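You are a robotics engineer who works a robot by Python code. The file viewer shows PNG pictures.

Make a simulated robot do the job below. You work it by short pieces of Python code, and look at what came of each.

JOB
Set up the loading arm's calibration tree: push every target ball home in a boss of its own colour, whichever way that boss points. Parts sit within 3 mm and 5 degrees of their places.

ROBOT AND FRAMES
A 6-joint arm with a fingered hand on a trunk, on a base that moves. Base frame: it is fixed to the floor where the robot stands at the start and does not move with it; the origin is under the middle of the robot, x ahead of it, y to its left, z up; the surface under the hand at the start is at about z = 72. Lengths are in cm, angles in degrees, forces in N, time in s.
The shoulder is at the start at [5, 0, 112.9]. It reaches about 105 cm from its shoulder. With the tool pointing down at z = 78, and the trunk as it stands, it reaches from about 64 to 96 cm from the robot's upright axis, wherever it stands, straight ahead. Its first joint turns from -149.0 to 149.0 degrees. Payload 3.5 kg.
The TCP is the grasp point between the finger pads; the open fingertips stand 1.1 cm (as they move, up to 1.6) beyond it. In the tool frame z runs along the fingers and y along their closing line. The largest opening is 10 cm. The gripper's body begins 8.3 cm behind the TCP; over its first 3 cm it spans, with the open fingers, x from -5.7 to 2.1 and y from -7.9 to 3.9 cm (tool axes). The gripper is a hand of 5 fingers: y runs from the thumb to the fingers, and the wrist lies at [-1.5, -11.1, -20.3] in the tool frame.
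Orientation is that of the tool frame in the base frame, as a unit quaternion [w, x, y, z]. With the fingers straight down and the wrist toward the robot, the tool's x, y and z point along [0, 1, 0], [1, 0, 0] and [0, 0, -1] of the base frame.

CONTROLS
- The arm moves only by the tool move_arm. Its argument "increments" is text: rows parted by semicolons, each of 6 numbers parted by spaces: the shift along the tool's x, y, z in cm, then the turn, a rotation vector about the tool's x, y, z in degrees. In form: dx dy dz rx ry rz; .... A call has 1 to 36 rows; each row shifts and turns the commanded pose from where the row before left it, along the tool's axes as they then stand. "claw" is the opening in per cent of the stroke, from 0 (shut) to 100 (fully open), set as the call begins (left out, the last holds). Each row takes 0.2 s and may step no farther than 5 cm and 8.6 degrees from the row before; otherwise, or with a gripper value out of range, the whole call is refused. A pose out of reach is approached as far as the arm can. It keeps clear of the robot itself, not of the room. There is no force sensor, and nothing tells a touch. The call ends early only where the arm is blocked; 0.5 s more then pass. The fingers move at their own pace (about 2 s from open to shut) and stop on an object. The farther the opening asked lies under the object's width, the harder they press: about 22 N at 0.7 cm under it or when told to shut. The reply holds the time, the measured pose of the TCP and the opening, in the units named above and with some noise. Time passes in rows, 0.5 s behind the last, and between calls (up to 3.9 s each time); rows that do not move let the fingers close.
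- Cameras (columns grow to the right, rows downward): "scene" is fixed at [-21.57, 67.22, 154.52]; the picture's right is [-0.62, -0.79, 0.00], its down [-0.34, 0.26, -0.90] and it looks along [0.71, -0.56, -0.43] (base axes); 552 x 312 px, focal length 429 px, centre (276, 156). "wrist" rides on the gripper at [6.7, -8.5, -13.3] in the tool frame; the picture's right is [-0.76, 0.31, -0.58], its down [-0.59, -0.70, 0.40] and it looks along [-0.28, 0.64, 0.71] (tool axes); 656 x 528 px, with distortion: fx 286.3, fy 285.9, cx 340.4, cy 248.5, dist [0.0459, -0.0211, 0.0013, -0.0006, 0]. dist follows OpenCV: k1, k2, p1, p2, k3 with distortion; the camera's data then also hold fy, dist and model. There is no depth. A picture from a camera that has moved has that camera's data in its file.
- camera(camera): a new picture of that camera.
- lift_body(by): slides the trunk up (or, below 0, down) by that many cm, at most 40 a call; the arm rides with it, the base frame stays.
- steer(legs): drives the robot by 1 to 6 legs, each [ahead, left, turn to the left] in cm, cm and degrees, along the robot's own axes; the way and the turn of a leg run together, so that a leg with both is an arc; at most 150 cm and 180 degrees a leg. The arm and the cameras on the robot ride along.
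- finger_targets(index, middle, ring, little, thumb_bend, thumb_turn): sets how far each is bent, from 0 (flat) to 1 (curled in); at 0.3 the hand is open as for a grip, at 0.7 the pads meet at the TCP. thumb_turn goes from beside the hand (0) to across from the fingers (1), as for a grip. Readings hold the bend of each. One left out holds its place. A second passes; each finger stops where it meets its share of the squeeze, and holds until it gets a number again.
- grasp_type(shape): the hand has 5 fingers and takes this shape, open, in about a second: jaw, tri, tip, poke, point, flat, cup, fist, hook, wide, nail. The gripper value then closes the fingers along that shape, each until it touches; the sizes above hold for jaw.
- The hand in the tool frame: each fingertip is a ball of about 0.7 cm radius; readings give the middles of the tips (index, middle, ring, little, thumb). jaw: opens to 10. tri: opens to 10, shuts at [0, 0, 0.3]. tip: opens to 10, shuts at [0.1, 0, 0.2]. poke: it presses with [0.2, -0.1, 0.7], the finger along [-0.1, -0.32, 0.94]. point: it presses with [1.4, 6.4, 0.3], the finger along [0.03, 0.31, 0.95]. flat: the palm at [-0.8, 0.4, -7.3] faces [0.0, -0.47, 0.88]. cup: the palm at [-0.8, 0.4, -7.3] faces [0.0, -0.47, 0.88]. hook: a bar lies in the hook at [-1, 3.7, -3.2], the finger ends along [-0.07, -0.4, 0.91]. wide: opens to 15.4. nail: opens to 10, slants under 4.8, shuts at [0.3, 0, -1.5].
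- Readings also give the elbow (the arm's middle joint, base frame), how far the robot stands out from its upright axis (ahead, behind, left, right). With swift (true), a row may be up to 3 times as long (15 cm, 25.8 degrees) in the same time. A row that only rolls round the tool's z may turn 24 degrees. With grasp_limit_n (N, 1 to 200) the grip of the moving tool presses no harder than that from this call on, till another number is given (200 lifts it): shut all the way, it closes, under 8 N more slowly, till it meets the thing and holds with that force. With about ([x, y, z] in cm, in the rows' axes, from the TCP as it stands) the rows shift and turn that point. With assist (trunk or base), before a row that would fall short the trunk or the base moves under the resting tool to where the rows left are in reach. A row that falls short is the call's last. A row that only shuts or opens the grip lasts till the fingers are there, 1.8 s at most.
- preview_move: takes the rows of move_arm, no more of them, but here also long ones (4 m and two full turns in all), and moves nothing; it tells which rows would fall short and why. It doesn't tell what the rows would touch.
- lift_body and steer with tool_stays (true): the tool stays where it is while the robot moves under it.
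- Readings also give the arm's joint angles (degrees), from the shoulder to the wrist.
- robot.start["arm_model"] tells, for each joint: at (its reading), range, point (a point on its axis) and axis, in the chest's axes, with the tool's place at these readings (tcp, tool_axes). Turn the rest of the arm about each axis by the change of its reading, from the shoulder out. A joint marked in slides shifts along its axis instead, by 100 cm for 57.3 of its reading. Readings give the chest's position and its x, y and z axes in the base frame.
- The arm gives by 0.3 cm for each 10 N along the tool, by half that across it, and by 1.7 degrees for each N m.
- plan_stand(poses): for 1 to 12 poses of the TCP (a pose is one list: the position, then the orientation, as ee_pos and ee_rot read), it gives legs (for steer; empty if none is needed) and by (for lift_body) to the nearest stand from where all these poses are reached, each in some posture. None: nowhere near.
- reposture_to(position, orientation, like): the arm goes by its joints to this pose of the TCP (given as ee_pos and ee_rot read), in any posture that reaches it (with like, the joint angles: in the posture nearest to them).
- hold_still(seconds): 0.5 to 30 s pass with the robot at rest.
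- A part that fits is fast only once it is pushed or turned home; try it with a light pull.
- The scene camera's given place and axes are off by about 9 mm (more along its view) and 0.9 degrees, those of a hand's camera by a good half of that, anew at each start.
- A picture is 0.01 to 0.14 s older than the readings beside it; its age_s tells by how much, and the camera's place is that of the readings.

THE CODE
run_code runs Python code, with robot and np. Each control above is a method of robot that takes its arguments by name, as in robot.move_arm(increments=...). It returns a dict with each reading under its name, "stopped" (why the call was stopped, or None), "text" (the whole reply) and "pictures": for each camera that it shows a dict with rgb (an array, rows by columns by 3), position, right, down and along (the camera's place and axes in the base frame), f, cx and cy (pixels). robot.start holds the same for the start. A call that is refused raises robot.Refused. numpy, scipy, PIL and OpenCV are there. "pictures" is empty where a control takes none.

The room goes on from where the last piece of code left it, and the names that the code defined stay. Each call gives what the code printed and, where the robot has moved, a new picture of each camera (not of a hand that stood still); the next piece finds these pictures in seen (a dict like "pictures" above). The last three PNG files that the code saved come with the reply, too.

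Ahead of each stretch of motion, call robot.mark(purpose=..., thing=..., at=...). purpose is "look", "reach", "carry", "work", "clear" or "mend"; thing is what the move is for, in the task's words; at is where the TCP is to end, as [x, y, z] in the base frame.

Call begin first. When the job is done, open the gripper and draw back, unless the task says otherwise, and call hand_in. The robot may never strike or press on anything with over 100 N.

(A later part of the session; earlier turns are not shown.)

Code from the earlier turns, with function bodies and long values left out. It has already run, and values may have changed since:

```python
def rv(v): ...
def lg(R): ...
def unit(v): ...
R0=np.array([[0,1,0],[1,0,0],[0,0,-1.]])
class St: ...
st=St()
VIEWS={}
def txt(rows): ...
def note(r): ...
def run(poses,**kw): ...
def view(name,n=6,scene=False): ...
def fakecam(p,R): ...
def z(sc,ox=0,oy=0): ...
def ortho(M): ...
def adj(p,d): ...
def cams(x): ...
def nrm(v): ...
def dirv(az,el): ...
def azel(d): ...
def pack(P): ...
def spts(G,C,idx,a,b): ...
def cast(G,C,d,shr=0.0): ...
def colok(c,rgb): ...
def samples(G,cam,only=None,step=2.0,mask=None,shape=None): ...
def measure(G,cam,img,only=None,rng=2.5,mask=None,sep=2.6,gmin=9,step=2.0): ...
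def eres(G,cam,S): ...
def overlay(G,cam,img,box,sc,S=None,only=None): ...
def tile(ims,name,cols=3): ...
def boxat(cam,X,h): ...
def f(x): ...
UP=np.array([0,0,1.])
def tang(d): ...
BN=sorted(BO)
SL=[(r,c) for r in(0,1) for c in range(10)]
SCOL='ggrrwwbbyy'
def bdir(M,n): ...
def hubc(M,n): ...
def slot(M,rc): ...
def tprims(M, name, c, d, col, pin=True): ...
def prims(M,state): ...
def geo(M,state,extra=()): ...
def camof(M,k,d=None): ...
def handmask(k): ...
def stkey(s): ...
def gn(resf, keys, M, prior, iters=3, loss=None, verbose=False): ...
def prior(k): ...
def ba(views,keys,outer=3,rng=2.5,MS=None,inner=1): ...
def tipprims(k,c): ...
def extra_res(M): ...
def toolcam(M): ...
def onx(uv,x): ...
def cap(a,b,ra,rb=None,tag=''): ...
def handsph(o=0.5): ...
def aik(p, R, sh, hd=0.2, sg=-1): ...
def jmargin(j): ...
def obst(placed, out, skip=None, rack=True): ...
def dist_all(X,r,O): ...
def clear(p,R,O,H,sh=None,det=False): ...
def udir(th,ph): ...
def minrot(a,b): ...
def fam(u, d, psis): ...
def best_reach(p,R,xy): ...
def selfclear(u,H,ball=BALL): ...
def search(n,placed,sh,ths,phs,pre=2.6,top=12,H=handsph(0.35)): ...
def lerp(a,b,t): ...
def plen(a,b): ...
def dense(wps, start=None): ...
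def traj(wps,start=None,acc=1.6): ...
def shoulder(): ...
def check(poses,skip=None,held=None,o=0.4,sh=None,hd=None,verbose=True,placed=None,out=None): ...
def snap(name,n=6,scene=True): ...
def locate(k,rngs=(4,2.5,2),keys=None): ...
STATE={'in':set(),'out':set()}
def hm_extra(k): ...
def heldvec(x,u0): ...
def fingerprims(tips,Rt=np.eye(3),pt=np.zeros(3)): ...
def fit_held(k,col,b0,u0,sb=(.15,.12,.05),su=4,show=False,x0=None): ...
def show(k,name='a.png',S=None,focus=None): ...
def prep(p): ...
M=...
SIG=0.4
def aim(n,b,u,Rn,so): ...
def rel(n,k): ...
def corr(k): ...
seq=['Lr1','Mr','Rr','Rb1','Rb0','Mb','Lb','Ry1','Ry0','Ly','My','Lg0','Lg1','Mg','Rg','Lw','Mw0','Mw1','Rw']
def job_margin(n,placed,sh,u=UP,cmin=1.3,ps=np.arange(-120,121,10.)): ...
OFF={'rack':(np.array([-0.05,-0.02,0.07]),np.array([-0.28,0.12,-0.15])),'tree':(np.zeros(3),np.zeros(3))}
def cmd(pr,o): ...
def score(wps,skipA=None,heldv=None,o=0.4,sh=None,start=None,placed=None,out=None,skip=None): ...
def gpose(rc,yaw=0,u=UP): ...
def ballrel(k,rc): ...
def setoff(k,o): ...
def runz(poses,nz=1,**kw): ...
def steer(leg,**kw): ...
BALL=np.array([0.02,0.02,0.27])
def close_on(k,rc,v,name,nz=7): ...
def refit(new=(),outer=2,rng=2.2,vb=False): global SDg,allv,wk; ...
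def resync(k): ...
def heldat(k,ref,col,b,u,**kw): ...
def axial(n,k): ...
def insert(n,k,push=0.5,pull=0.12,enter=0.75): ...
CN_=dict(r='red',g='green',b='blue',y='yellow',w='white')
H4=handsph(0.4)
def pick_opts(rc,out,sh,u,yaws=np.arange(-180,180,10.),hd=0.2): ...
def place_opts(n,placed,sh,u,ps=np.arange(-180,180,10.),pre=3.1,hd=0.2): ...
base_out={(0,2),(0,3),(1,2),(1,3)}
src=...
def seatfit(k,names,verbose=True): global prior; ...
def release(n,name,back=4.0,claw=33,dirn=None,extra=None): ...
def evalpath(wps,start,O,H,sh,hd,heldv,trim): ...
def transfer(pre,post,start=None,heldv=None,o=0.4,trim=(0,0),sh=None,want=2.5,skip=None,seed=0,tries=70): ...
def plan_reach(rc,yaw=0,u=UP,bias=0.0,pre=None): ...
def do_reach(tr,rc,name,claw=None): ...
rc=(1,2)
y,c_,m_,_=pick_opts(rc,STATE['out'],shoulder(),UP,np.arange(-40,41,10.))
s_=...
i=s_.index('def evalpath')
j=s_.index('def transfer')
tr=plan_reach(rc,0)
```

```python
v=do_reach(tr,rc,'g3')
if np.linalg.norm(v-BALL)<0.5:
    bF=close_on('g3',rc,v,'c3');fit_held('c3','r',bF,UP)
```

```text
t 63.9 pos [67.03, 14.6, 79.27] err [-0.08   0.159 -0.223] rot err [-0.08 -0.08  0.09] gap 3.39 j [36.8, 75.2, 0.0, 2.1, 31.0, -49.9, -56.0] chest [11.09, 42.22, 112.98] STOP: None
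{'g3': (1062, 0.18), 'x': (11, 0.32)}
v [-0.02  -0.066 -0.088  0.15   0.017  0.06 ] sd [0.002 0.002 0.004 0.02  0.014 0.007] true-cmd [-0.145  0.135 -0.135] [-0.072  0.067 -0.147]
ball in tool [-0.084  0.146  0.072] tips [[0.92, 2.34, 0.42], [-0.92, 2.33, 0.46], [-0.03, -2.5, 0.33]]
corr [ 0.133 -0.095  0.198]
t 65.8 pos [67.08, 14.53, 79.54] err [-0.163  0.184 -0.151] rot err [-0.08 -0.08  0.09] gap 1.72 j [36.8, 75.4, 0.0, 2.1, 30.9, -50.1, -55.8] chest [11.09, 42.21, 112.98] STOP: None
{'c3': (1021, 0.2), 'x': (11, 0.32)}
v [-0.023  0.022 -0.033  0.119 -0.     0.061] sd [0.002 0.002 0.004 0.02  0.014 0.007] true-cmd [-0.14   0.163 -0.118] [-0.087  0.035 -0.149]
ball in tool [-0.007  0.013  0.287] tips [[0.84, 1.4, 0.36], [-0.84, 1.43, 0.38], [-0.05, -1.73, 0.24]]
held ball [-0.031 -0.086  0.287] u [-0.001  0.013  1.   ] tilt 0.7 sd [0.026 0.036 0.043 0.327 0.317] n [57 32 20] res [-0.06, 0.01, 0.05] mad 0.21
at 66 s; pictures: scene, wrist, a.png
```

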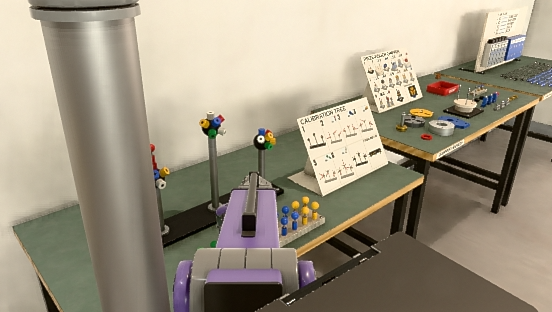

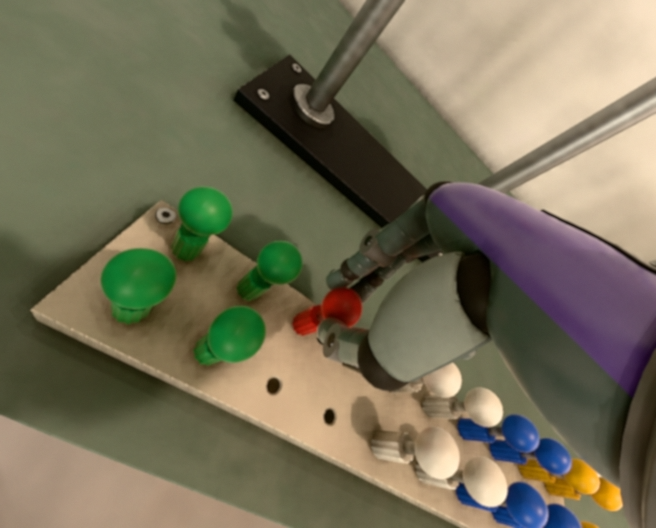

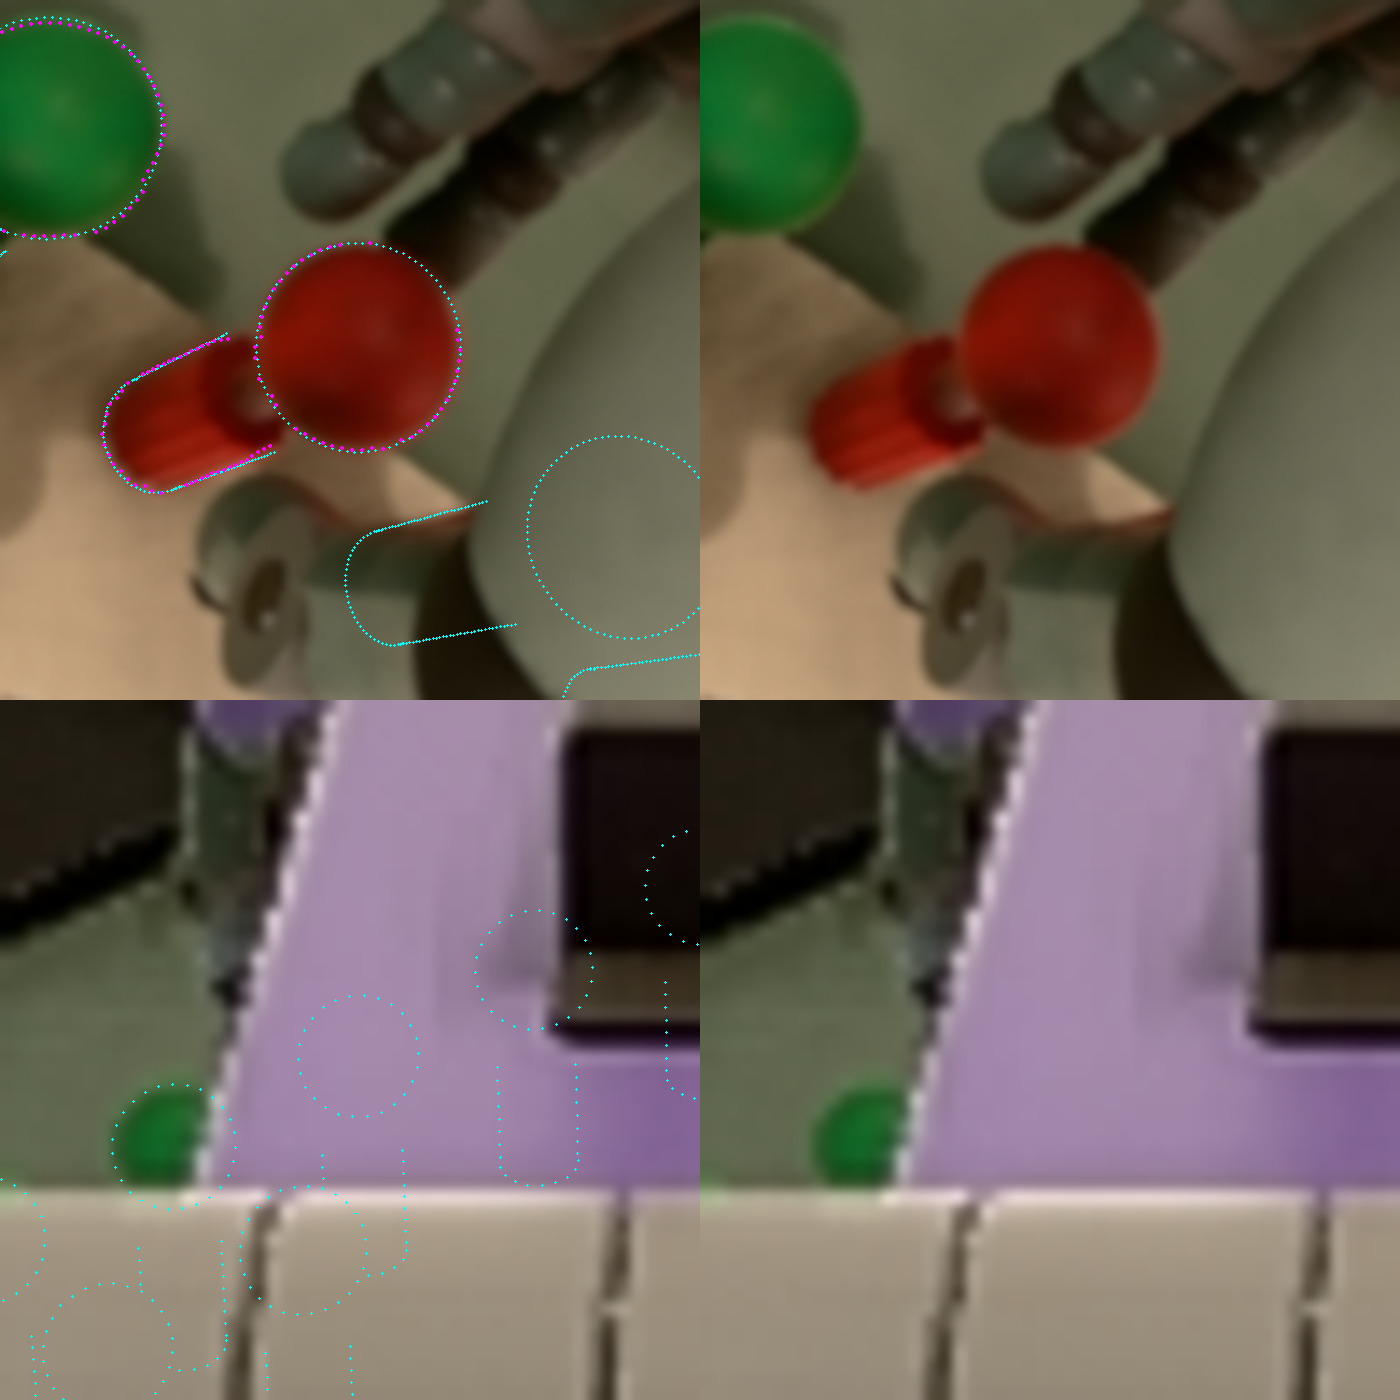

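```python
n='Mr';d=bdir(M,n);shR=np.array([17,-42,112.9]);STATE['out'].add(rc)
ps,c_,m_,Rs,j_=place_opts(n,STATE['in'],shR,UP,np.arange(-60,61,20.))
for i in range(len(ps)): print(ps[i],c_[i].round(1),m_[i].round(0),j_[i].round(0),np.linalg.norm(lg(Rs[i]@R0.T)).round(0))
R1=fam(UP,-d,np.array([0.]))[0];p1,R1=aim(n,BALL,UP,R1,3.1);print(p1)
pm=np.array([77,1,106.]);Rm=lerp((pm,st.R),(pm,R1),0.45)[1]
p0=st.p.copy();tr=traj([(p0+[0,0,2.2],st.R,1.2,0),(p0+[0.5,0,11],st.R,3.5,(3,8)),(pm,Rm,4.4,0)]);check(tr,held=(BALL,UP),o=0)
for t in np.linspace(0,1,8): check([(pm,Rm)],held=(BALL,UP),o=0,sh=shoulder()*(1-t)+shR*t)
tr2=transfer([],[(p1+d*3.5,R1,4.4,(6,3)),(p1,R1,2.2,0)],start=(pm,Rm),heldv=(BALL,UP),o=0,trim=(0,3),sh=shR);check(tr2,held=(BALL,UP),o=0,sh=shR)
```

```text
-60.0 3.8 39.0 [-12.  91.   0.  11.  89. -56. -73.] 79.0
-40.0 3.8 31.0 [-14.  92.   0.   9.  81. -43. -50.] 67.0
-20.0 3.8 22.0 [-16.  94.   0.   8.  61. -35. -17.] 58.0
0.0 3.8 23.0 [-19.  97.   0.   8.  35. -36.  22.] 55.0
20.0 3.8 32.0 [-21. 100.   0.   8.  16. -45.  54.] 58.0
40.0 3.8 36.0 [-22. 102.   0.  10.   8. -58.  77.] 67.0
60.0 3.8 34.0 [-23. 104.   0.  12.   7. -71.  94.] 79.0
[ 88.768  -5.845 111.582]
rows 12 clear [ 2.21 29.98  5.06] @ [ 0 11  0] held 2.15 @ 0 jm 8.7 @ 3 dj [2. 4. 0. 2. 3. 5. 2.] end [ 46.  98.   0.  13.  46. -84. -40.]
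rows 1 clear [ 6.73 29.98 30.31] @ [0 0 0] held 7.95 @ 0 jm 29.5 @ 0 dj  end [ 46.  98.   0.  13.  46. -84. -40.]
rows 1 clear [ 6.73 29.98 30.31] @ [0 0 0] held 7.95 @ 0 jm 35.4 @ 0 dj  end [ 39.  99.   0.   9.  44. -80. -34.]
rows 1 clear [ 6.73 29.98 30.31] @ [0 0 0] held 7.95 @ 0 jm 25.0 @ 0 dj  end [ 29. 100.   0.   5.  40. -74. -26.]
rows 1 clear [ 6.73 29.98 30.31] @ [0 0 0] held 7.95 @ 0 jm 10.5 @ 0 dj  end [ 17. 101.   0.   2.  34. -68. -15.]
rows 1 clear [ 6.73 29.98 30.31] @ [0 0 0] held 7.95 @ 0 jm 3.6 @ 0 dj  end [  3. 102.   0.   1.  26. -61.  -2.]
rows 1 clear [ 6.73 29.98 30.31] @ [0 0 0] held 7.95 @ 0 jm 5.3 @ 0 dj  end [-11. 102.   0.   1.  15. -56.  13.]
rows 1 clear [ 6.73 29.98 30.31] @ [0 0 0] held 7.95 @ 0 jm 15.4 @ 0 dj  end [-24. 101.   0.   3.   4. -53.  29.]
rows 1 clear [ 6.73 29.98 30.31] @ [0 0 0] held 7.95 @ 0 jm 32.5 @ 0 dj  end [-35. 100.   0.   6.  -6. -53.  42.]
transfer clear/jm/dj/len (3.4, 26.0, 2.6, 20.5) via None
rows 7 clear [ 5.94 20.37 30.81] @ [2 5 0] held 0.75 @ 6 jm 25.6 @ 6 dj [ 4.  1.  0.  1. 10.  4.  5.] end [-19.  97.   0.   8.  35. -36.  22.]
at 66 s; pictures: none, as the robot has not moved
```

```python
pm=np.array([79,0,107.])
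tr=traj([(p0+[0,0,2.2],st.R,1.2,0),(p0+[0.5,0,11],st.R,3.5,(3,8)),(pm,Rm,4.4,0)]);cc=check(tr,held=(BALL,UP),o=0);assert cc[0]>1.5 and cc[1]>1.5
robot.mark(purpose='carry',thing='red target ball',at=aim(n,BALL,UP,R1,0)[0].tolist())
r=run(tr);print(r['fingertips'])
assert r['stopped'] is None and 1.1<r['finger_gap']<2.4
r=steer([0.8,-84.2,0],tool_stays=True);print(r['fingertips'])
snap('m3');c,S_=locate('m3',(8,5,3,2));hb,hu=fit_held('m3','r',bF,UP,sb=(.15,.12,.03));show('m3',S=S_)
```

```text
rows 12 clear [ 2.22 28.86  5.11] @ [ 0 11  0] held 2.16 @ 0 jm 8.6 @ 3 dj [2. 4. 0. 2. 3. 5. 2.] end [ 46.  99.   0.  15.  45. -84. -39.]
t 68.9 pos [78.95, 0.09, 106.84] err [-0.05  0.09 -0.16] rot err [ 0.02 -0.03  0.08] gap 1.55 j [45.9, 98.6, 0.0, 14.5, 45.3, -83.9, -39.0] chest [11.12, 42.19, 112.8] STOP: None
[[0.88, 1.34, 0.37], [-0.84, 1.43, 0.38], [-2.32, -1.96, -5.55], [-3.19, -1.69, -6.31], [-0.01, -1.72, 0.16]]
t 85.8 pos [78.97, 0.99, 106.83] err [-0.03  0.99 -0.17] rot err [-0.14  0.12  0.06] gap 1.23 j [-32.9, 100.5, 0.0, 6.9, -4.8, -52.9, 39.9] chest [11.83, -41.15, 112.89] STOP: None
base [ 12.26 -41.33   0.1 ]
[[0.91, 1.18, 0.24], [-0.81, 1.53, 0.32], [-2.32, -1.96, -5.55], [-3.19, -1.69, -6.31], [-0.11, -1.66, 0.26]]
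{'m3': (928, 0.23), 'x': (11, 0.32)}
v [ 0.031 -0.004  0.001 -0.034 -0.086  0.007] sd [0.005 0.009 0.006 0.018 0.012 0.011] true-cmd [-0.036  1.018 -0.159] [ 0.051 -0.133 -0.125]
held ball [-0.097 -0.181  0.307] u [-0.061  0.024  0.998] tilt 3.8 sd [0.018 0.029 0.028 0.237 0.318] n [46 26 21] res [0.22, -0.06, 0.02] mad 0.25
at 86 s; pictures: scene, wrist, a.png
```

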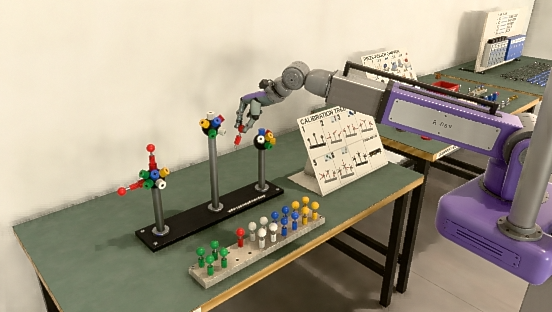

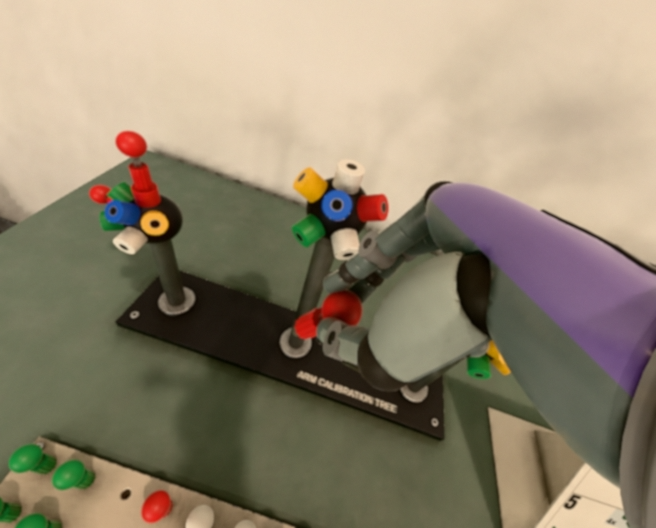

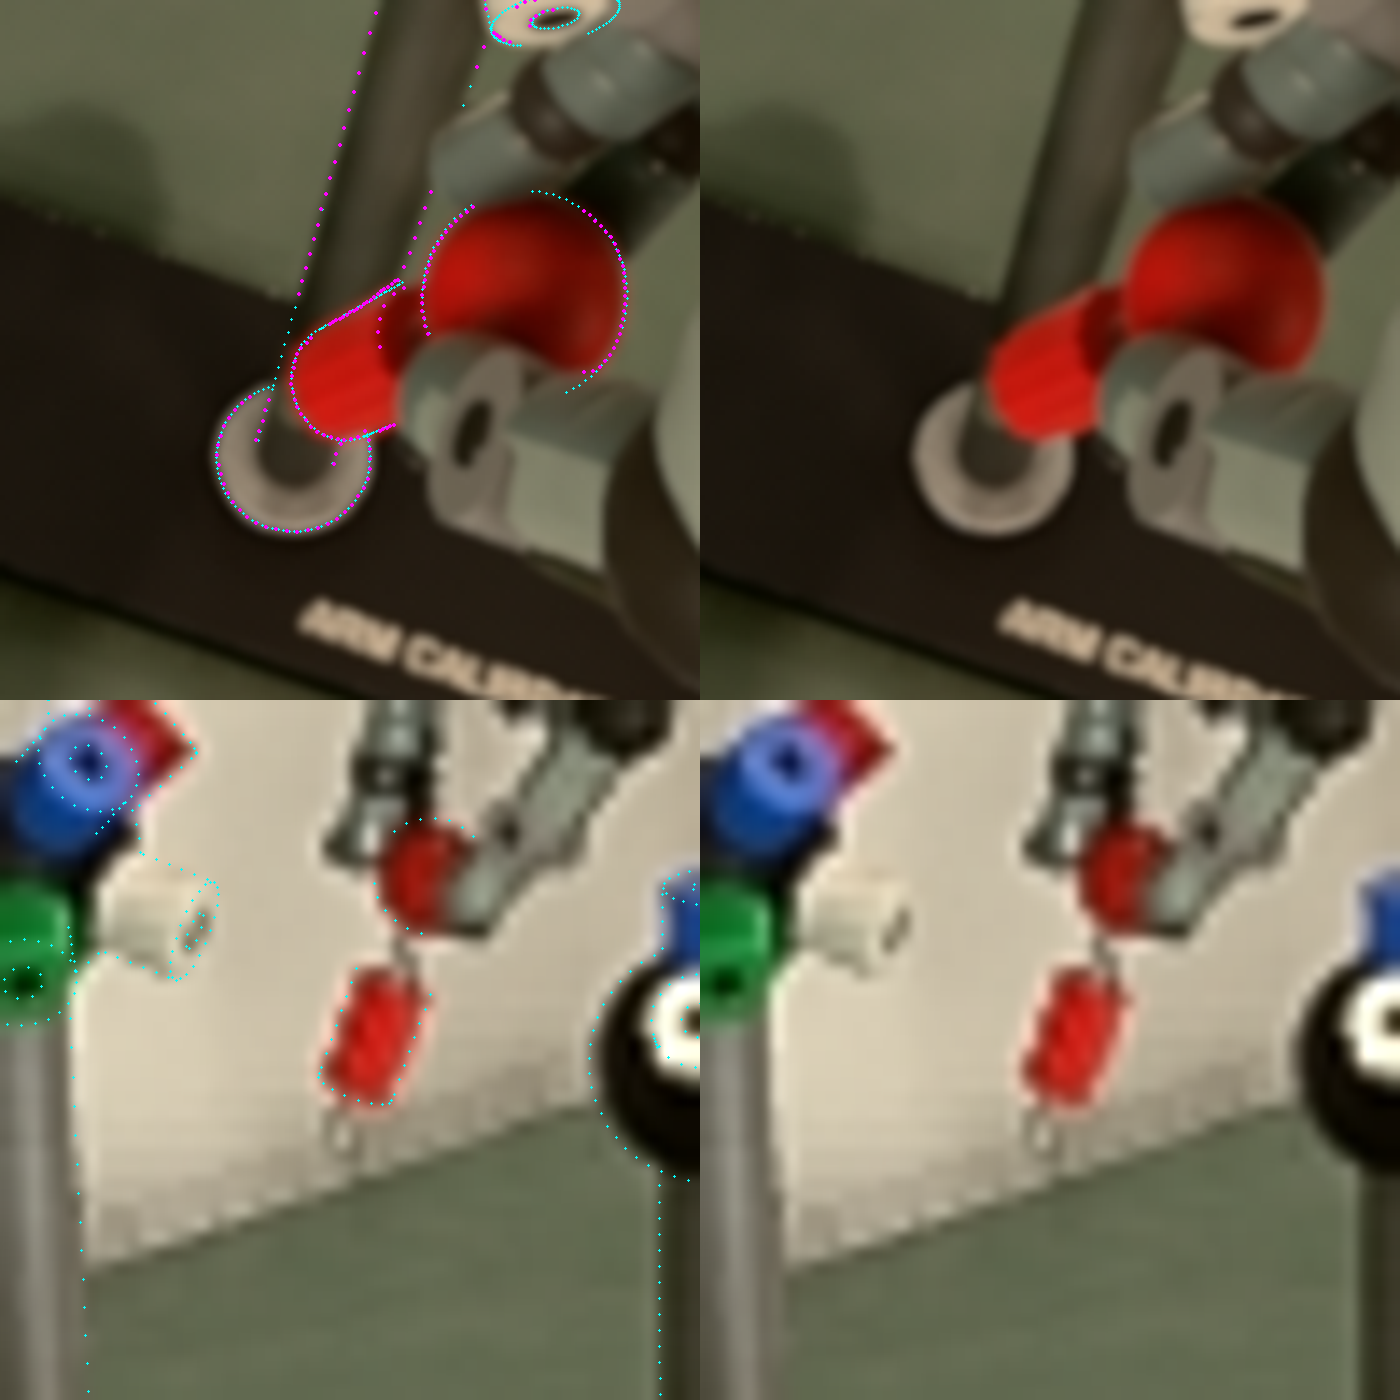

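```python
resync('m3')
src=r'''
def preview_fit(n,k,ref,bF,u0,doref=False):
    col=n[1];snap(k,8);VIEWS[k]['extra']=VIEWS[ref]['extra'];locate(k)
    rb,ru,_=VIEWS[ref]['held'];fit_held(k,col,np.r_[rb[:2],bF[2]] if u0[2]>0.9 else rb,ru,sb=(.15,.15,.04))
    if doref: refit([k])
    c,S_=locate(k);rel(n,k);show(k,S=S_)
'''
exec(src);open('cycle.py','a').write(src)
p1,R1=aim(n,hb,hu,R1,3.1)
tr=transfer([],[(p1+d*3.5,R1,4.4,(6,3)),(p1,R1,2.2,0)],heldv=(hb,hu),o=0,trim=(0,3));check(tr,held=(hb,hu),o=0)
r=run(tr);print(r['fingertips'])
preview_fit(n,'p3','m3',bF,UP)
```

```text
transfer clear/jm/dj/len (2.9, 26.6, 2.6, 20.9) via None
rows 7 clear [ 4.89 19.89 31.35] @ [1 5 6] held 0.75 @ 6 jm 26.6 @ 6 dj [ 4.  2.  0.  1. 12.  4.  6.] end [-17.  96.   0.   8.  43. -37.  17.]
t 88.2 pos [88.68, -6.02, 111.77] err [-0.281 -0.187  0.056] rot err [ 0.01 -0.21 -0.16] gap 1.26 j [-16.9, 96.6, 0.0, 7.8, 43.1, -36.8, 16.5] chest [11.85, -41.18, 112.89] STOP: None
[[0.91, 1.18, 0.24], [-0.81, 1.53, 0.32], [-2.32, -1.96, -5.55], [-3.19, -1.69, -6.31], [0.08, -1.69, 0.28]]
{'p3': (925, 0.24), 'x': (11, 0.32)}
v [ 0.015  0.161  0.148  0.021 -0.038  0.075] sd [0.005 0.005 0.006 0.01  0.012 0.013] true-cmd [-0.106 -0.064  0.012] [-0.257 -0.046  0.037]
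held ball [-0.099 -0.244  0.315] u [-0.066  0.035  0.997] tilt 0.7 sd [0.02  0.029 0.035 0.267 0.263] n [51 25 20] res [0.17, 0.01, 0.05] mad 0.23
{'p3': (926, 0.24), 'x': (11, 0.32)}
v [ 0.015  0.161  0.147  0.022 -0.037  0.075] sd [0.005 0.005 0.006 0.01  0.012 0.013] true-cmd [-0.105 -0.064  0.012] [-0.256 -0.046  0.037]
tip axial/lateral(tool) (np.float64(1.72), array([-0.08, -0.1 , -0.  ]))  ball (np.float64(8.17), array([-0.02, -0.16,  0.  ])) angle 0.8
at 88 s; pictures: scene, wrist, a.png
```

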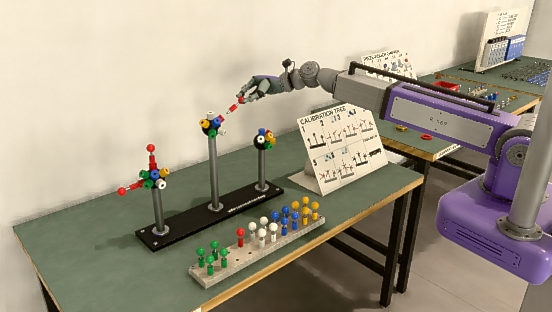

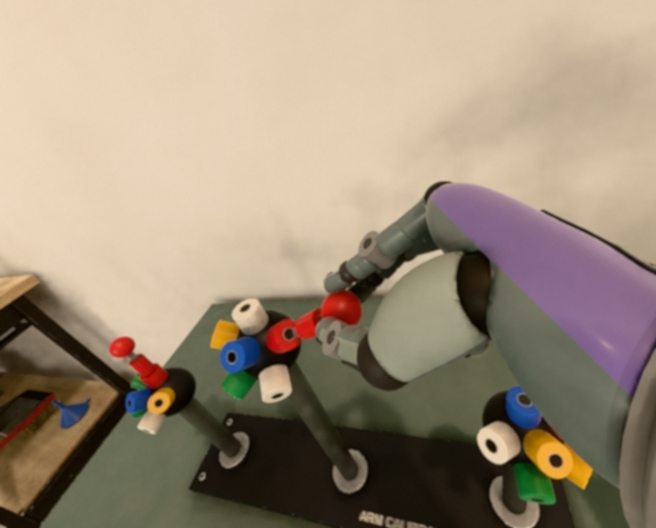

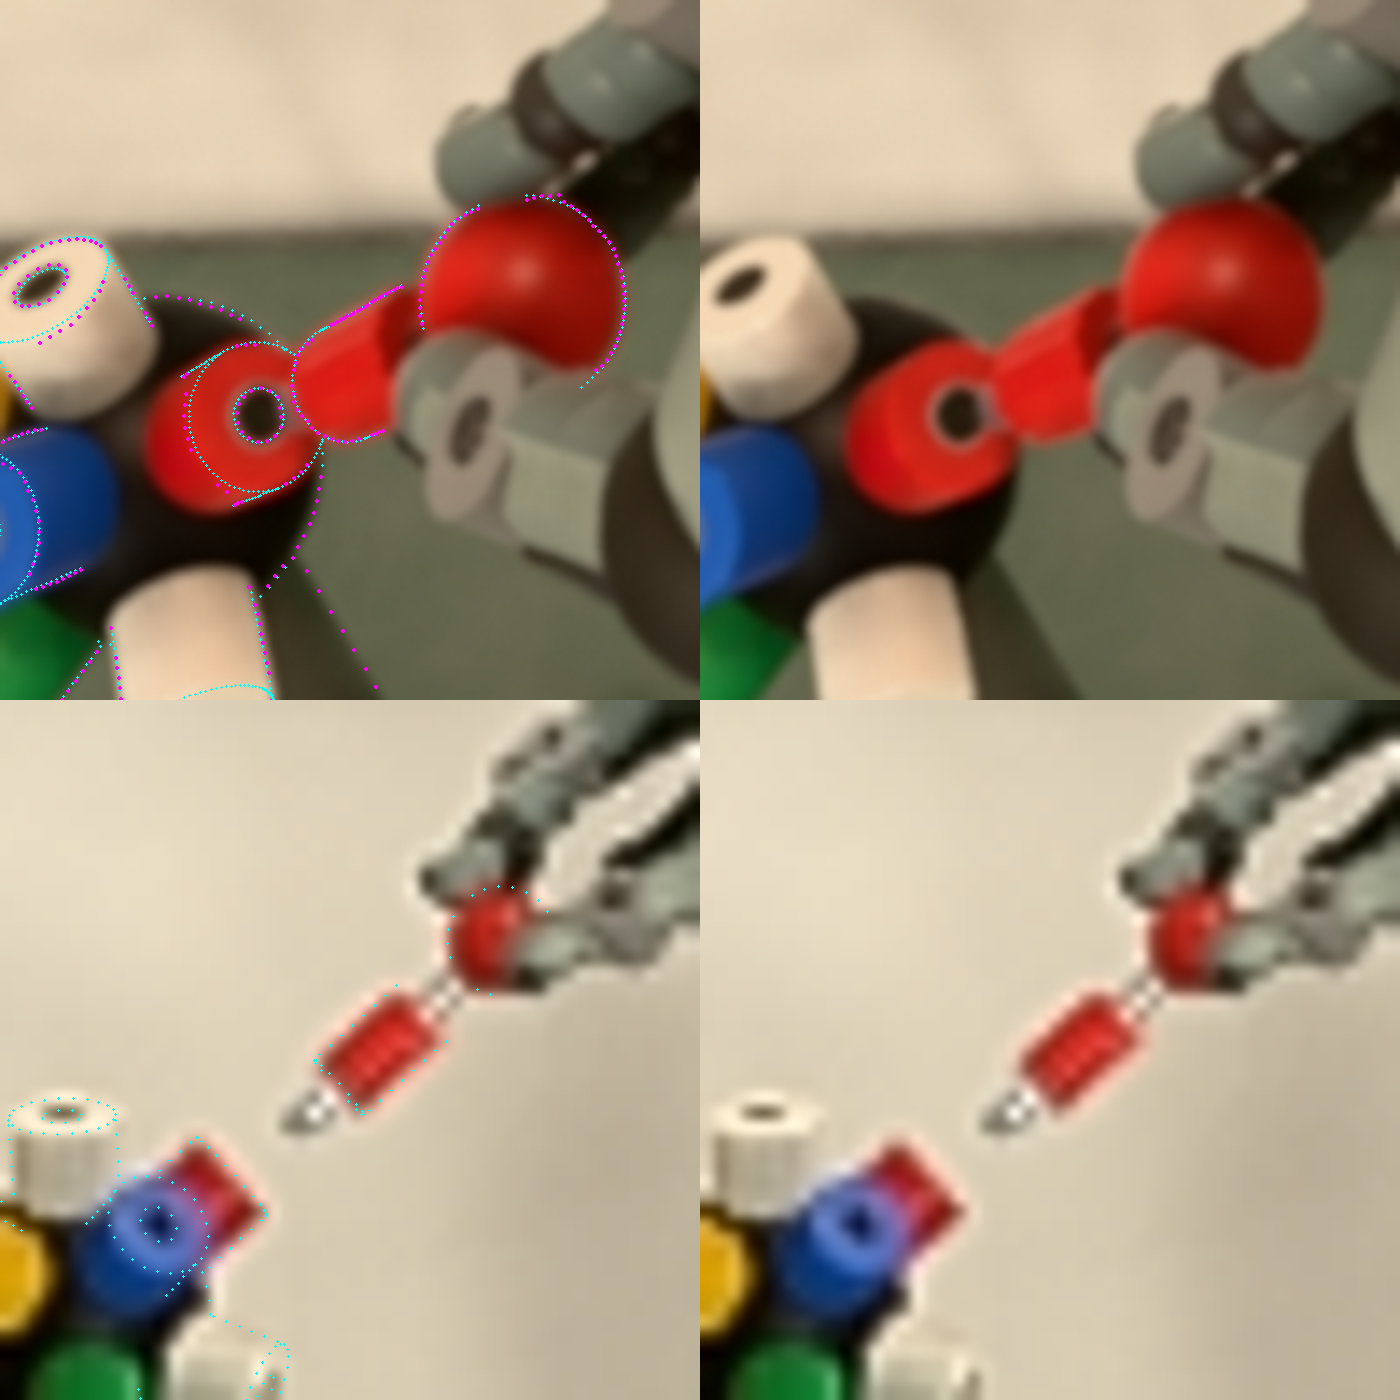

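```python
M['tg'][4]=6.5
ok=insert(n,'p3',pull=0.2);print(ok)
if ok: release(n,'r3')
```

```text
t 89.4 pos [89.53, -4.02, 110.47] err [ 0.052 -0.129  0.114] rot err [ 0.05 -0.13  0.02] gap 1.26 j [-18.3, 95.2, 0.0, 8.5, 43.9, -35.4, 16.3] chest [11.86, -41.17, 112.89] STOP: None
{'ip3': (902, 0.23), 'x': (11, 0.32)}
v [-0.035 -0.106  0.105  0.049 -0.007  0.101] sd [0.004 0.004 0.005 0.01  0.011 0.012] true-cmd [-0.038 -0.053  0.016] [-0.129  0.161  0.005]
held ball [-0.155 -0.189  0.408] u [-0.069  0.028  0.997] tilt 0.4 sd [0.035 0.049 0.066 0.344 0.323] n [49 22 21] res [0.09, 0.04, 0.0] mad 0.24
tip axial/lateral(tool) (np.float64(-0.86), array([-0.05,  0.07, -0.01]))  ball (np.float64(5.64), array([-0.04,  0.12, -0.01])) angle 0.5
give -0.06 standoff 0.63 lat 0.13
t 91.2 pos [89.4, -3.48, 110.08] err [-0.142  0.064 -0.025] rot err [ 0.09 -0.24  0.12] gap 1.37 j [-18.7, 95.0, 0.0, 8.6, 43.4, -35.0, 16.7] chest [11.86, -41.15, 112.88] STOP: None
{'hp3': (903, 0.25), 'x': (11, 0.32)}
v [-0.031  0.015  0.047  0.01  -0.003  0.057] sd [0.004 0.004 0.006 0.01  0.011 0.012] true-cmd [-0.119  0.086 -0.074] [-0.232  0.217 -0.043]
held ball [-0.182 -0.184  0.455] u [-0.065  0.046  0.997] tilt 0.7 sd [0.034 0.047 0.065 0.323 0.298] n [48 25 17] res [0.07, -0.29, 0.44] mad 0.32
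SEAT standoff 0.00 lat 0.05 tips [[0.81, 1.26, 0.31], [-0.79, 1.56, 0.32], [-2.32, -1.96, -5.55], [-3.19, -1.69, -6.31], [0.08, -1.69, 0.28]]
True
rows 3 clear [ 7.05 19.78 30.79] @ [0 2 0] held 9.0 @ 0 jm 25.7 @ 0 dj [1. 1. 0. 0. 0. 1. 0.] end [-16.  97.   0.   8.  45. -38.  16.]
t 93.6 pos [88.93, -6.83, 112.54] err [-0.022 -0.076  0.122] rot err [ 0.24 -0.16  0.03] gap 3.06 j [-15.9, 97.2, 0.0, 7.9, 44.4, -38.5, 15.8] chest [11.85, -41.18, 112.89] STOP: None
[[0.89, 2.45, 0.54], [-0.86, 2.32, 0.39], [-2.28, -1.71, -4.15], [-3.29, -1.5, -4.93], [-0.05, -2.45, 0.26]]
{'r3': (998, 0.26), 'x': (11, 0.32)}
v [-0.078 -0.043  0.127 -0.128 -0.018  0.113] sd [0.005 0.005 0.005 0.01  0.012 0.013] true-cmd [-0.044 -0.009 -0.016] [-0.171  0.185 -0.004]
seat Mr axial -0.25 lateral 0.14 sd [0.05 0.05 0.06]
at 94 s; pictures: scene, wrist, a.png
```

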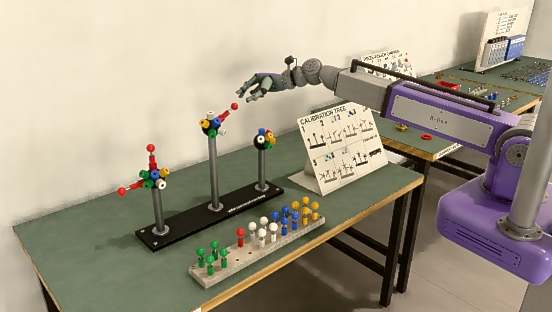

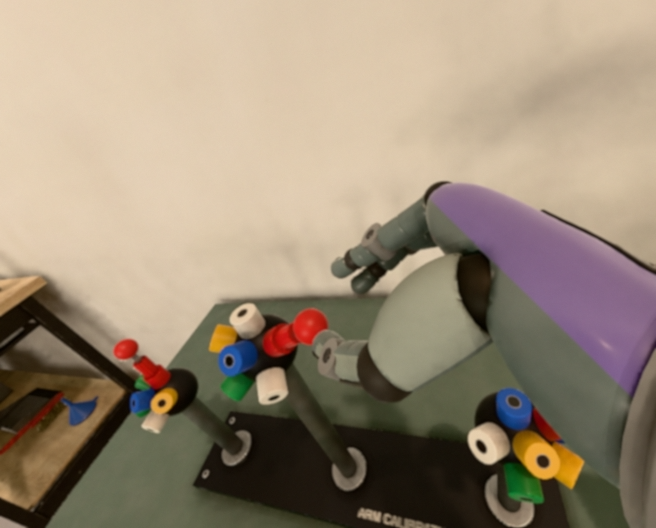

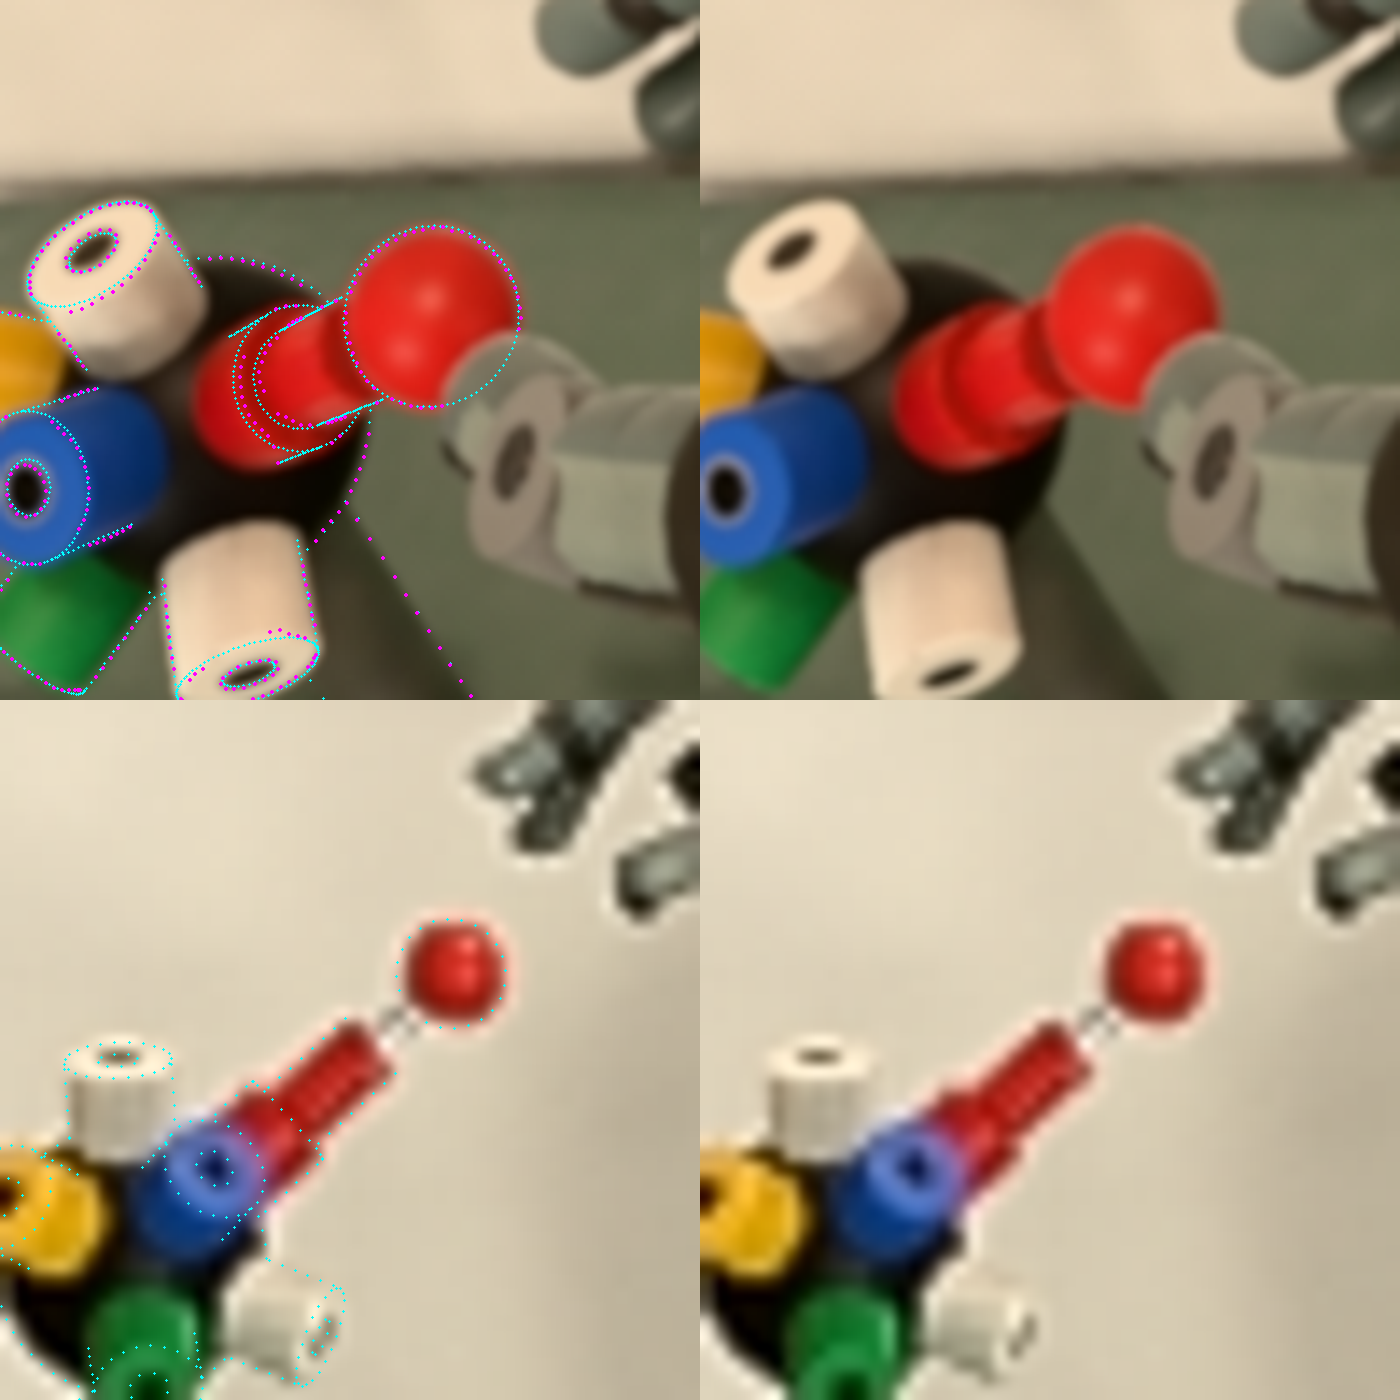

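```python
src=r'''
def seatfit(k,names,verbose=True):
    p=VIEWS[k];c=camof(M,k);img=prep(p);out={}
    for n in names:
        d=bdir(M,n);e1,e2=tang(d);X={'t':np.zeros(3)}
        def G(X):
            M['t'+n]=X['t'][0]*d+X['t'][1]*e1+X['t'][2]*e2;return geo(M,p['state'],p['extra'](c) if 'extra' in p else ())
        for rng in(5,3,2):
            S=measure(G(X),c,img,only=lambda s:s=='t'+n+'.ball',rng=rng,mask=handmask(k),sep=2.0 if 'ee' in p else 1.2,step=1.2)
            if S is None or len(S['I'])<8: break
            SD=gn(lambda X,key:{'a':eres(G(X),c,S)*S['w']/(SIG*3)},['t'],X,lambda k_:(0,np.array([.5,.06,.06])),1)
        else:
            out[n]=(X['t'][0],np.linalg.norm(X['t'][1:]))
            if verbose: print('seat',n,'axial %.2f lateral %.2f'%out[n],'sd %.2f n %d'%(SD['t'][0],len(S['I'])))
        M['t'+n]=np.zeros(3)
    return out
def best_job(n,rc,us,sh=None,top=10,cm=0.25,pre=3.1):
    sh=shoulder() if sh is None else sh;res=[]
    for th,ph in us:
        u=udir(th,ph)
        if selfclear(u,H4)<0.2: continue
        y,c1,m1,Rp=pick_opts(rc,STATE['out'],sh,u);ps,c2,m2,Ri,j=place_opts(n,STATE['in'],sh,u,pre=pre)
        jp=aik(slot(M,rc)-Rp@BALL,Rp,sh)
        for a in np.where((c1>cm)&(m1>3))[0]:
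            for b in np.where((c2>0.8)&(m2>5))[0]:
                ang=np.linalg.norm(lg(Rp[a].T@Ri[b]));a0=np.linalg.norm(lg(st.R.T@Rp[a]));a1=np.linalg.norm(lg(R0.T@Ri[b]))
                cost=(ang+0.6*a0+0.6*a1)/60+th/25+3*max(0,2.5-c2[b])+2*max(0,1.0-c1[a])+max(0,12-m2[b])/8+max(0,8-m1[a])/8+np.abs(jp[a,4:]-j[b,4:]).max()/150
                res.append((cost,th,ph,y[a],c1[a],m1[a],ps[b],c2[b],m2[b],ang))
    res=np.array(sorted(res));print('cost th ph yaw c1 m1 psi c2 m2 ang');print(res[:top].round(1));return res
'''
exec(src);open('cycle.py','a').write(src)
seatfit('r3',['Mr','Lr0']);seatfit('r3_s',['Mr','Lr0','Lr1'])
refit(['m3','r3','g3'],vb=True)
US=[(0,0)]+[(t,p) for t in(10,20,30) for p in range(-180,180,45)]
res=best_job('Rr',(1,3),US)
```

```text
seat Mr axial -0.06 lateral 0.06 sd 0.10 n 73
seat Lr0 axial 0.07 lateral 0.01 sd 0.04 n 51
seat Mr axial 0.06 lateral 0.01 sd 0.12 n 19
seat Lr0 axial 0.09 lateral 0.01 sd 0.11 n 22
seat Lr1 axial 0.02 lateral 0.02 sd 0.11 n 20
{'s0': (700, 0.24), 'w0': (393, 0.23), 'A': (751, 0.19), 'B': (746, 0.22), 'C': (580, 0.17), 'D': (1146, 0.17), 'E': (1081, 0.15), 'G': (751, 0.18), 'H': (661, 0.27), 'm2': (632, 0.21), 'p2': (616, 0.3), 'm3': (933, 0.21), 'r3': (997, 0.23), 'g3': (1061, 0.17), 'x': (11, 0.39)}
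he [ 0.414 -0.129 -0.222 -0.321  0.238 -0.103] [0.057 0.089 0.047] hubs [89.218 25.604 93.004] [ 90.808   4.672 104.007] [ 92.384 -16.224  92.964] rack [65.845  2.806 79.273  4.267  4.402  4.599] dim [3.055 4.793 1.181 0.429 1.297 2.577]
Lb [15.4 42.6] [0.1 0.1]; Lg0 [86.2 38.1] [0.1 0.1]; Lg1 [51.   0.2] [0.1 0.1]; Lr0 [154.8  89.6] [0.1 0.1]; Lr1 [100.8 -12. ] [0.1 0.1]; Lw [-4.2 -3.9] [0.1 0.1]; Ly [-49.3  35.6] [0.1 0.1]; Mb [-4.6 42.5] [0.1 0.1]; Mg [ 25.7 -14.7] [0.1 0.1]; Mr [-79.4  35. ] [0.1 0.1]; Mw0 [-163.    89.8] [0.1 0.1]; Mw1 [-34.3 -14.5] [0.2 0.1]; My [70.7 35.5] [0.1 0.1]; Rb0 [-123.8   89.6] [0.2 0.1]; Rb1 [-92.6   5.5] [3.5 1.3]; Rg [-4.8 -4.7] [0.2 0.2]; Rr [-95.3  37.7] [0.6 0.3]; Rw [40.2 36. ] [0.1 0.1]; Ry0 [-24.7  42.5] [0.1 0.1]; Ry1 [-59.2   1. ] [0.2 0.3]; 
cost th ph yaw c1 m1 psi c2 m2 ang
[[  3.3  20.   45.  -10.    1.9  26.1  10.    2.7  24.6  52.4]
 [  3.3  20.   45.    0.    2.3  29.7  10.    2.7  24.6  52.8]
 [  3.3  20.   45.    0.    2.3  29.7   0.    3.   26.8  52.4]
 [  3.3  20.   45.  -20.    1.5  22.5  10.    2.7  24.6  53.8]
 [  3.3  20.   45.   10.    2.6  33.2   0.    3.   26.8  52.8]
 [  3.3  20.   45.  -10.    1.9  26.1   0.    3.   26.8  53.8]
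 [  3.3  20.   45.   10.    2.6  33.2  10.    2.7  24.6  54.9]
 [  3.3  20.    0.   10.    2.5  40.2 -10.    2.6  43.6  52.4]
 [  3.3  20.    0.    0.    2.4  34.9 -10.    2.6  43.6  52.7]
 [  3.3  20.   45.   10.    2.6  33.2 -10.    3.2  28.3  52.4]]
at 94 s; pictures: none, as the robot has not moved
```

```python
src=r'''
def grip(rc,tag,yaw=0,u=UP,bias=0.0,pre=None):
    global bF,hb,hu
    tr=plan_reach(rc,yaw,u,bias,pre);cc=check(tr,skip=rc,verbose=False);assert cc[0]>0.15 and cc[2]>0.5,cc
    v=do_reach(tr,rc,'g'+tag);assert st.last['stopped'] is None and np.linalg.norm(v-BALL)<0.55
    bF=close_on('g'+tag,rc,v,'c'+tag);u0=camof(M,'c'+tag)['tR'].T@(-UP);hb,hu=fit_held('c'+tag,SCOL[rc[1]],bF,u0,sb=(.15,.12,.03),su=1.5)
    assert 1.1<st.last['finger_gap']<2.12
def plan_carry(n,rc,psi,so=3.1,post=None):
    d=bdir(M,n);R1=fam(hu,-d,np.array([float(psi)]))[0];p1,R1=cmd(aim(n,hb,hu,R1,so),'tree');p0=st.p.copy();STATE['out'].add(rc)
    tr=transfer([(p0+[0,0,2.2],st.R,1.2,0),(p0+[0.5,0,11],st.R,3.5,(3,8))],[(p1+d*3.5,R1,4.4,(6,3)),(p1,R1,2.2,0)] if post is None else post(p1,R1),heldv=(hb,hu),o=0,trim=(9,3))
    cc=check(tr,held=(hb,hu),o=0);return tr,cc
def carry(n,rc,psi,tag,doref=False):
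    tr,cc=plan_carry(n,rc,psi);assert cc[0]>0.5 and cc[1]>0.5 and cc[2]>0.5,cc
    robot.mark(purpose='carry',thing=CN_[n[1]]+' target ball',at=aim(n,hb,hu,tr[-1][1],0)[0].tolist())
    r=run(tr);print(r['fingertips']);assert r['stopped'] is None and 1.0<r['finger_gap']<2.3
    preview_fit(n,'p'+tag,'c'+tag,bF,UP,doref)
'''
exec(src);open('cycle.py','a').write(src)
setoff('r3','rack');setoff('r3','tree')
rc=(1,3);n='Rr';u=udir(20,25)
ps,c2,m2,Ri,j=place_opts(n,STATE['in'],shoulder(),u,np.arange(-30,31,10.));print(np.c_[ps,c2,m2])
grip(rc,'4',0,u)
```

```text
[[-30.      2.832  37.532]
 [-20.      3.099  37.041]
 [-10.      3.021  35.587]
 [  0.      2.87   33.232]
 [ 10.      2.557  30.078]
 [ 20.      2.298  26.251]
 [ 30.      2.051  21.9  ]]
transfer clear/jm/dj/len (2.9, 28.1, 2.4, 60.9) via [-6.8 -3.6  5.  -7.4 16.8 -4.1  0.2]
rows 16 clear [ 2.36 20.16  3.43] @ [15  0 15] held 9.0 @ 0 jm 28.9 @ 12 dj [4. 3. 0. 1. 9. 7. 7.] end [-53.  80.   0.  13. -34. -74.  50.]
t 97.7 pos [67.58, 9.8, 79.66] err [ 0.006 -0.165  0.171] rot err [-0.02  0.12  0.21] gap 3.06 j [-52.7, 80.2, 0.0, 12.9, -33.5, -74.4, 50.3] chest [11.99, -41.05, 112.84] STOP: None
{'g4': (955, 0.22), 'x': (11, 0.39)}
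v [ 0.065 -0.098 -0.028 -0.009  0.043 -0.053] sd [0.002 0.002 0.003 0.016 0.011 0.009] true-cmd [-0.093 -0.1    0.191] [ 0.148 -0.068 -0.166]
ball in tool [0.116 0.108 0.379] tips [[0.89, 2.45, 0.54], [-0.86, 2.32, 0.39], [-0.05, -2.45, 0.26]]
corr [ 0.066  0.061 -0.145]
t 99.6 pos [67.63, 9.91, 79.56] err [-0.01  -0.116  0.215] rot err [-0.02  0.12  0.21] gap 1.88 j [-52.6, 80.2, 0.0, 13.0, -33.5, -74.3, 50.3] chest [11.99, -41.05, 112.84] STOP: None
{'c4': (885, 0.22), 'x': (11, 0.39)}
v [ 0.02  -0.057 -0.012 -0.044  0.054 -0.052] sd [0.002 0.002 0.003 0.016 0.011 0.009] true-cmd [-0.066 -0.096  0.229] [ 0.162 -0.101 -0.158]
ball in tool [ 0.03  -0.002  0.31 ] tips [[0.87, 1.35, 0.4], [-0.89, 1.08, 0.41], [0.0, -2.07, 0.2]]
held ball [ 0.163 -0.259  0.311] u [0.268 0.187 0.945] tilt 3.4 sd [0.018 0.024 0.028 0.386 0.282] n [51 43 18] res [-0.13, -0.26, 0.36] mad 0.38
at 100 s; pictures: scene, wrist, a.png
```

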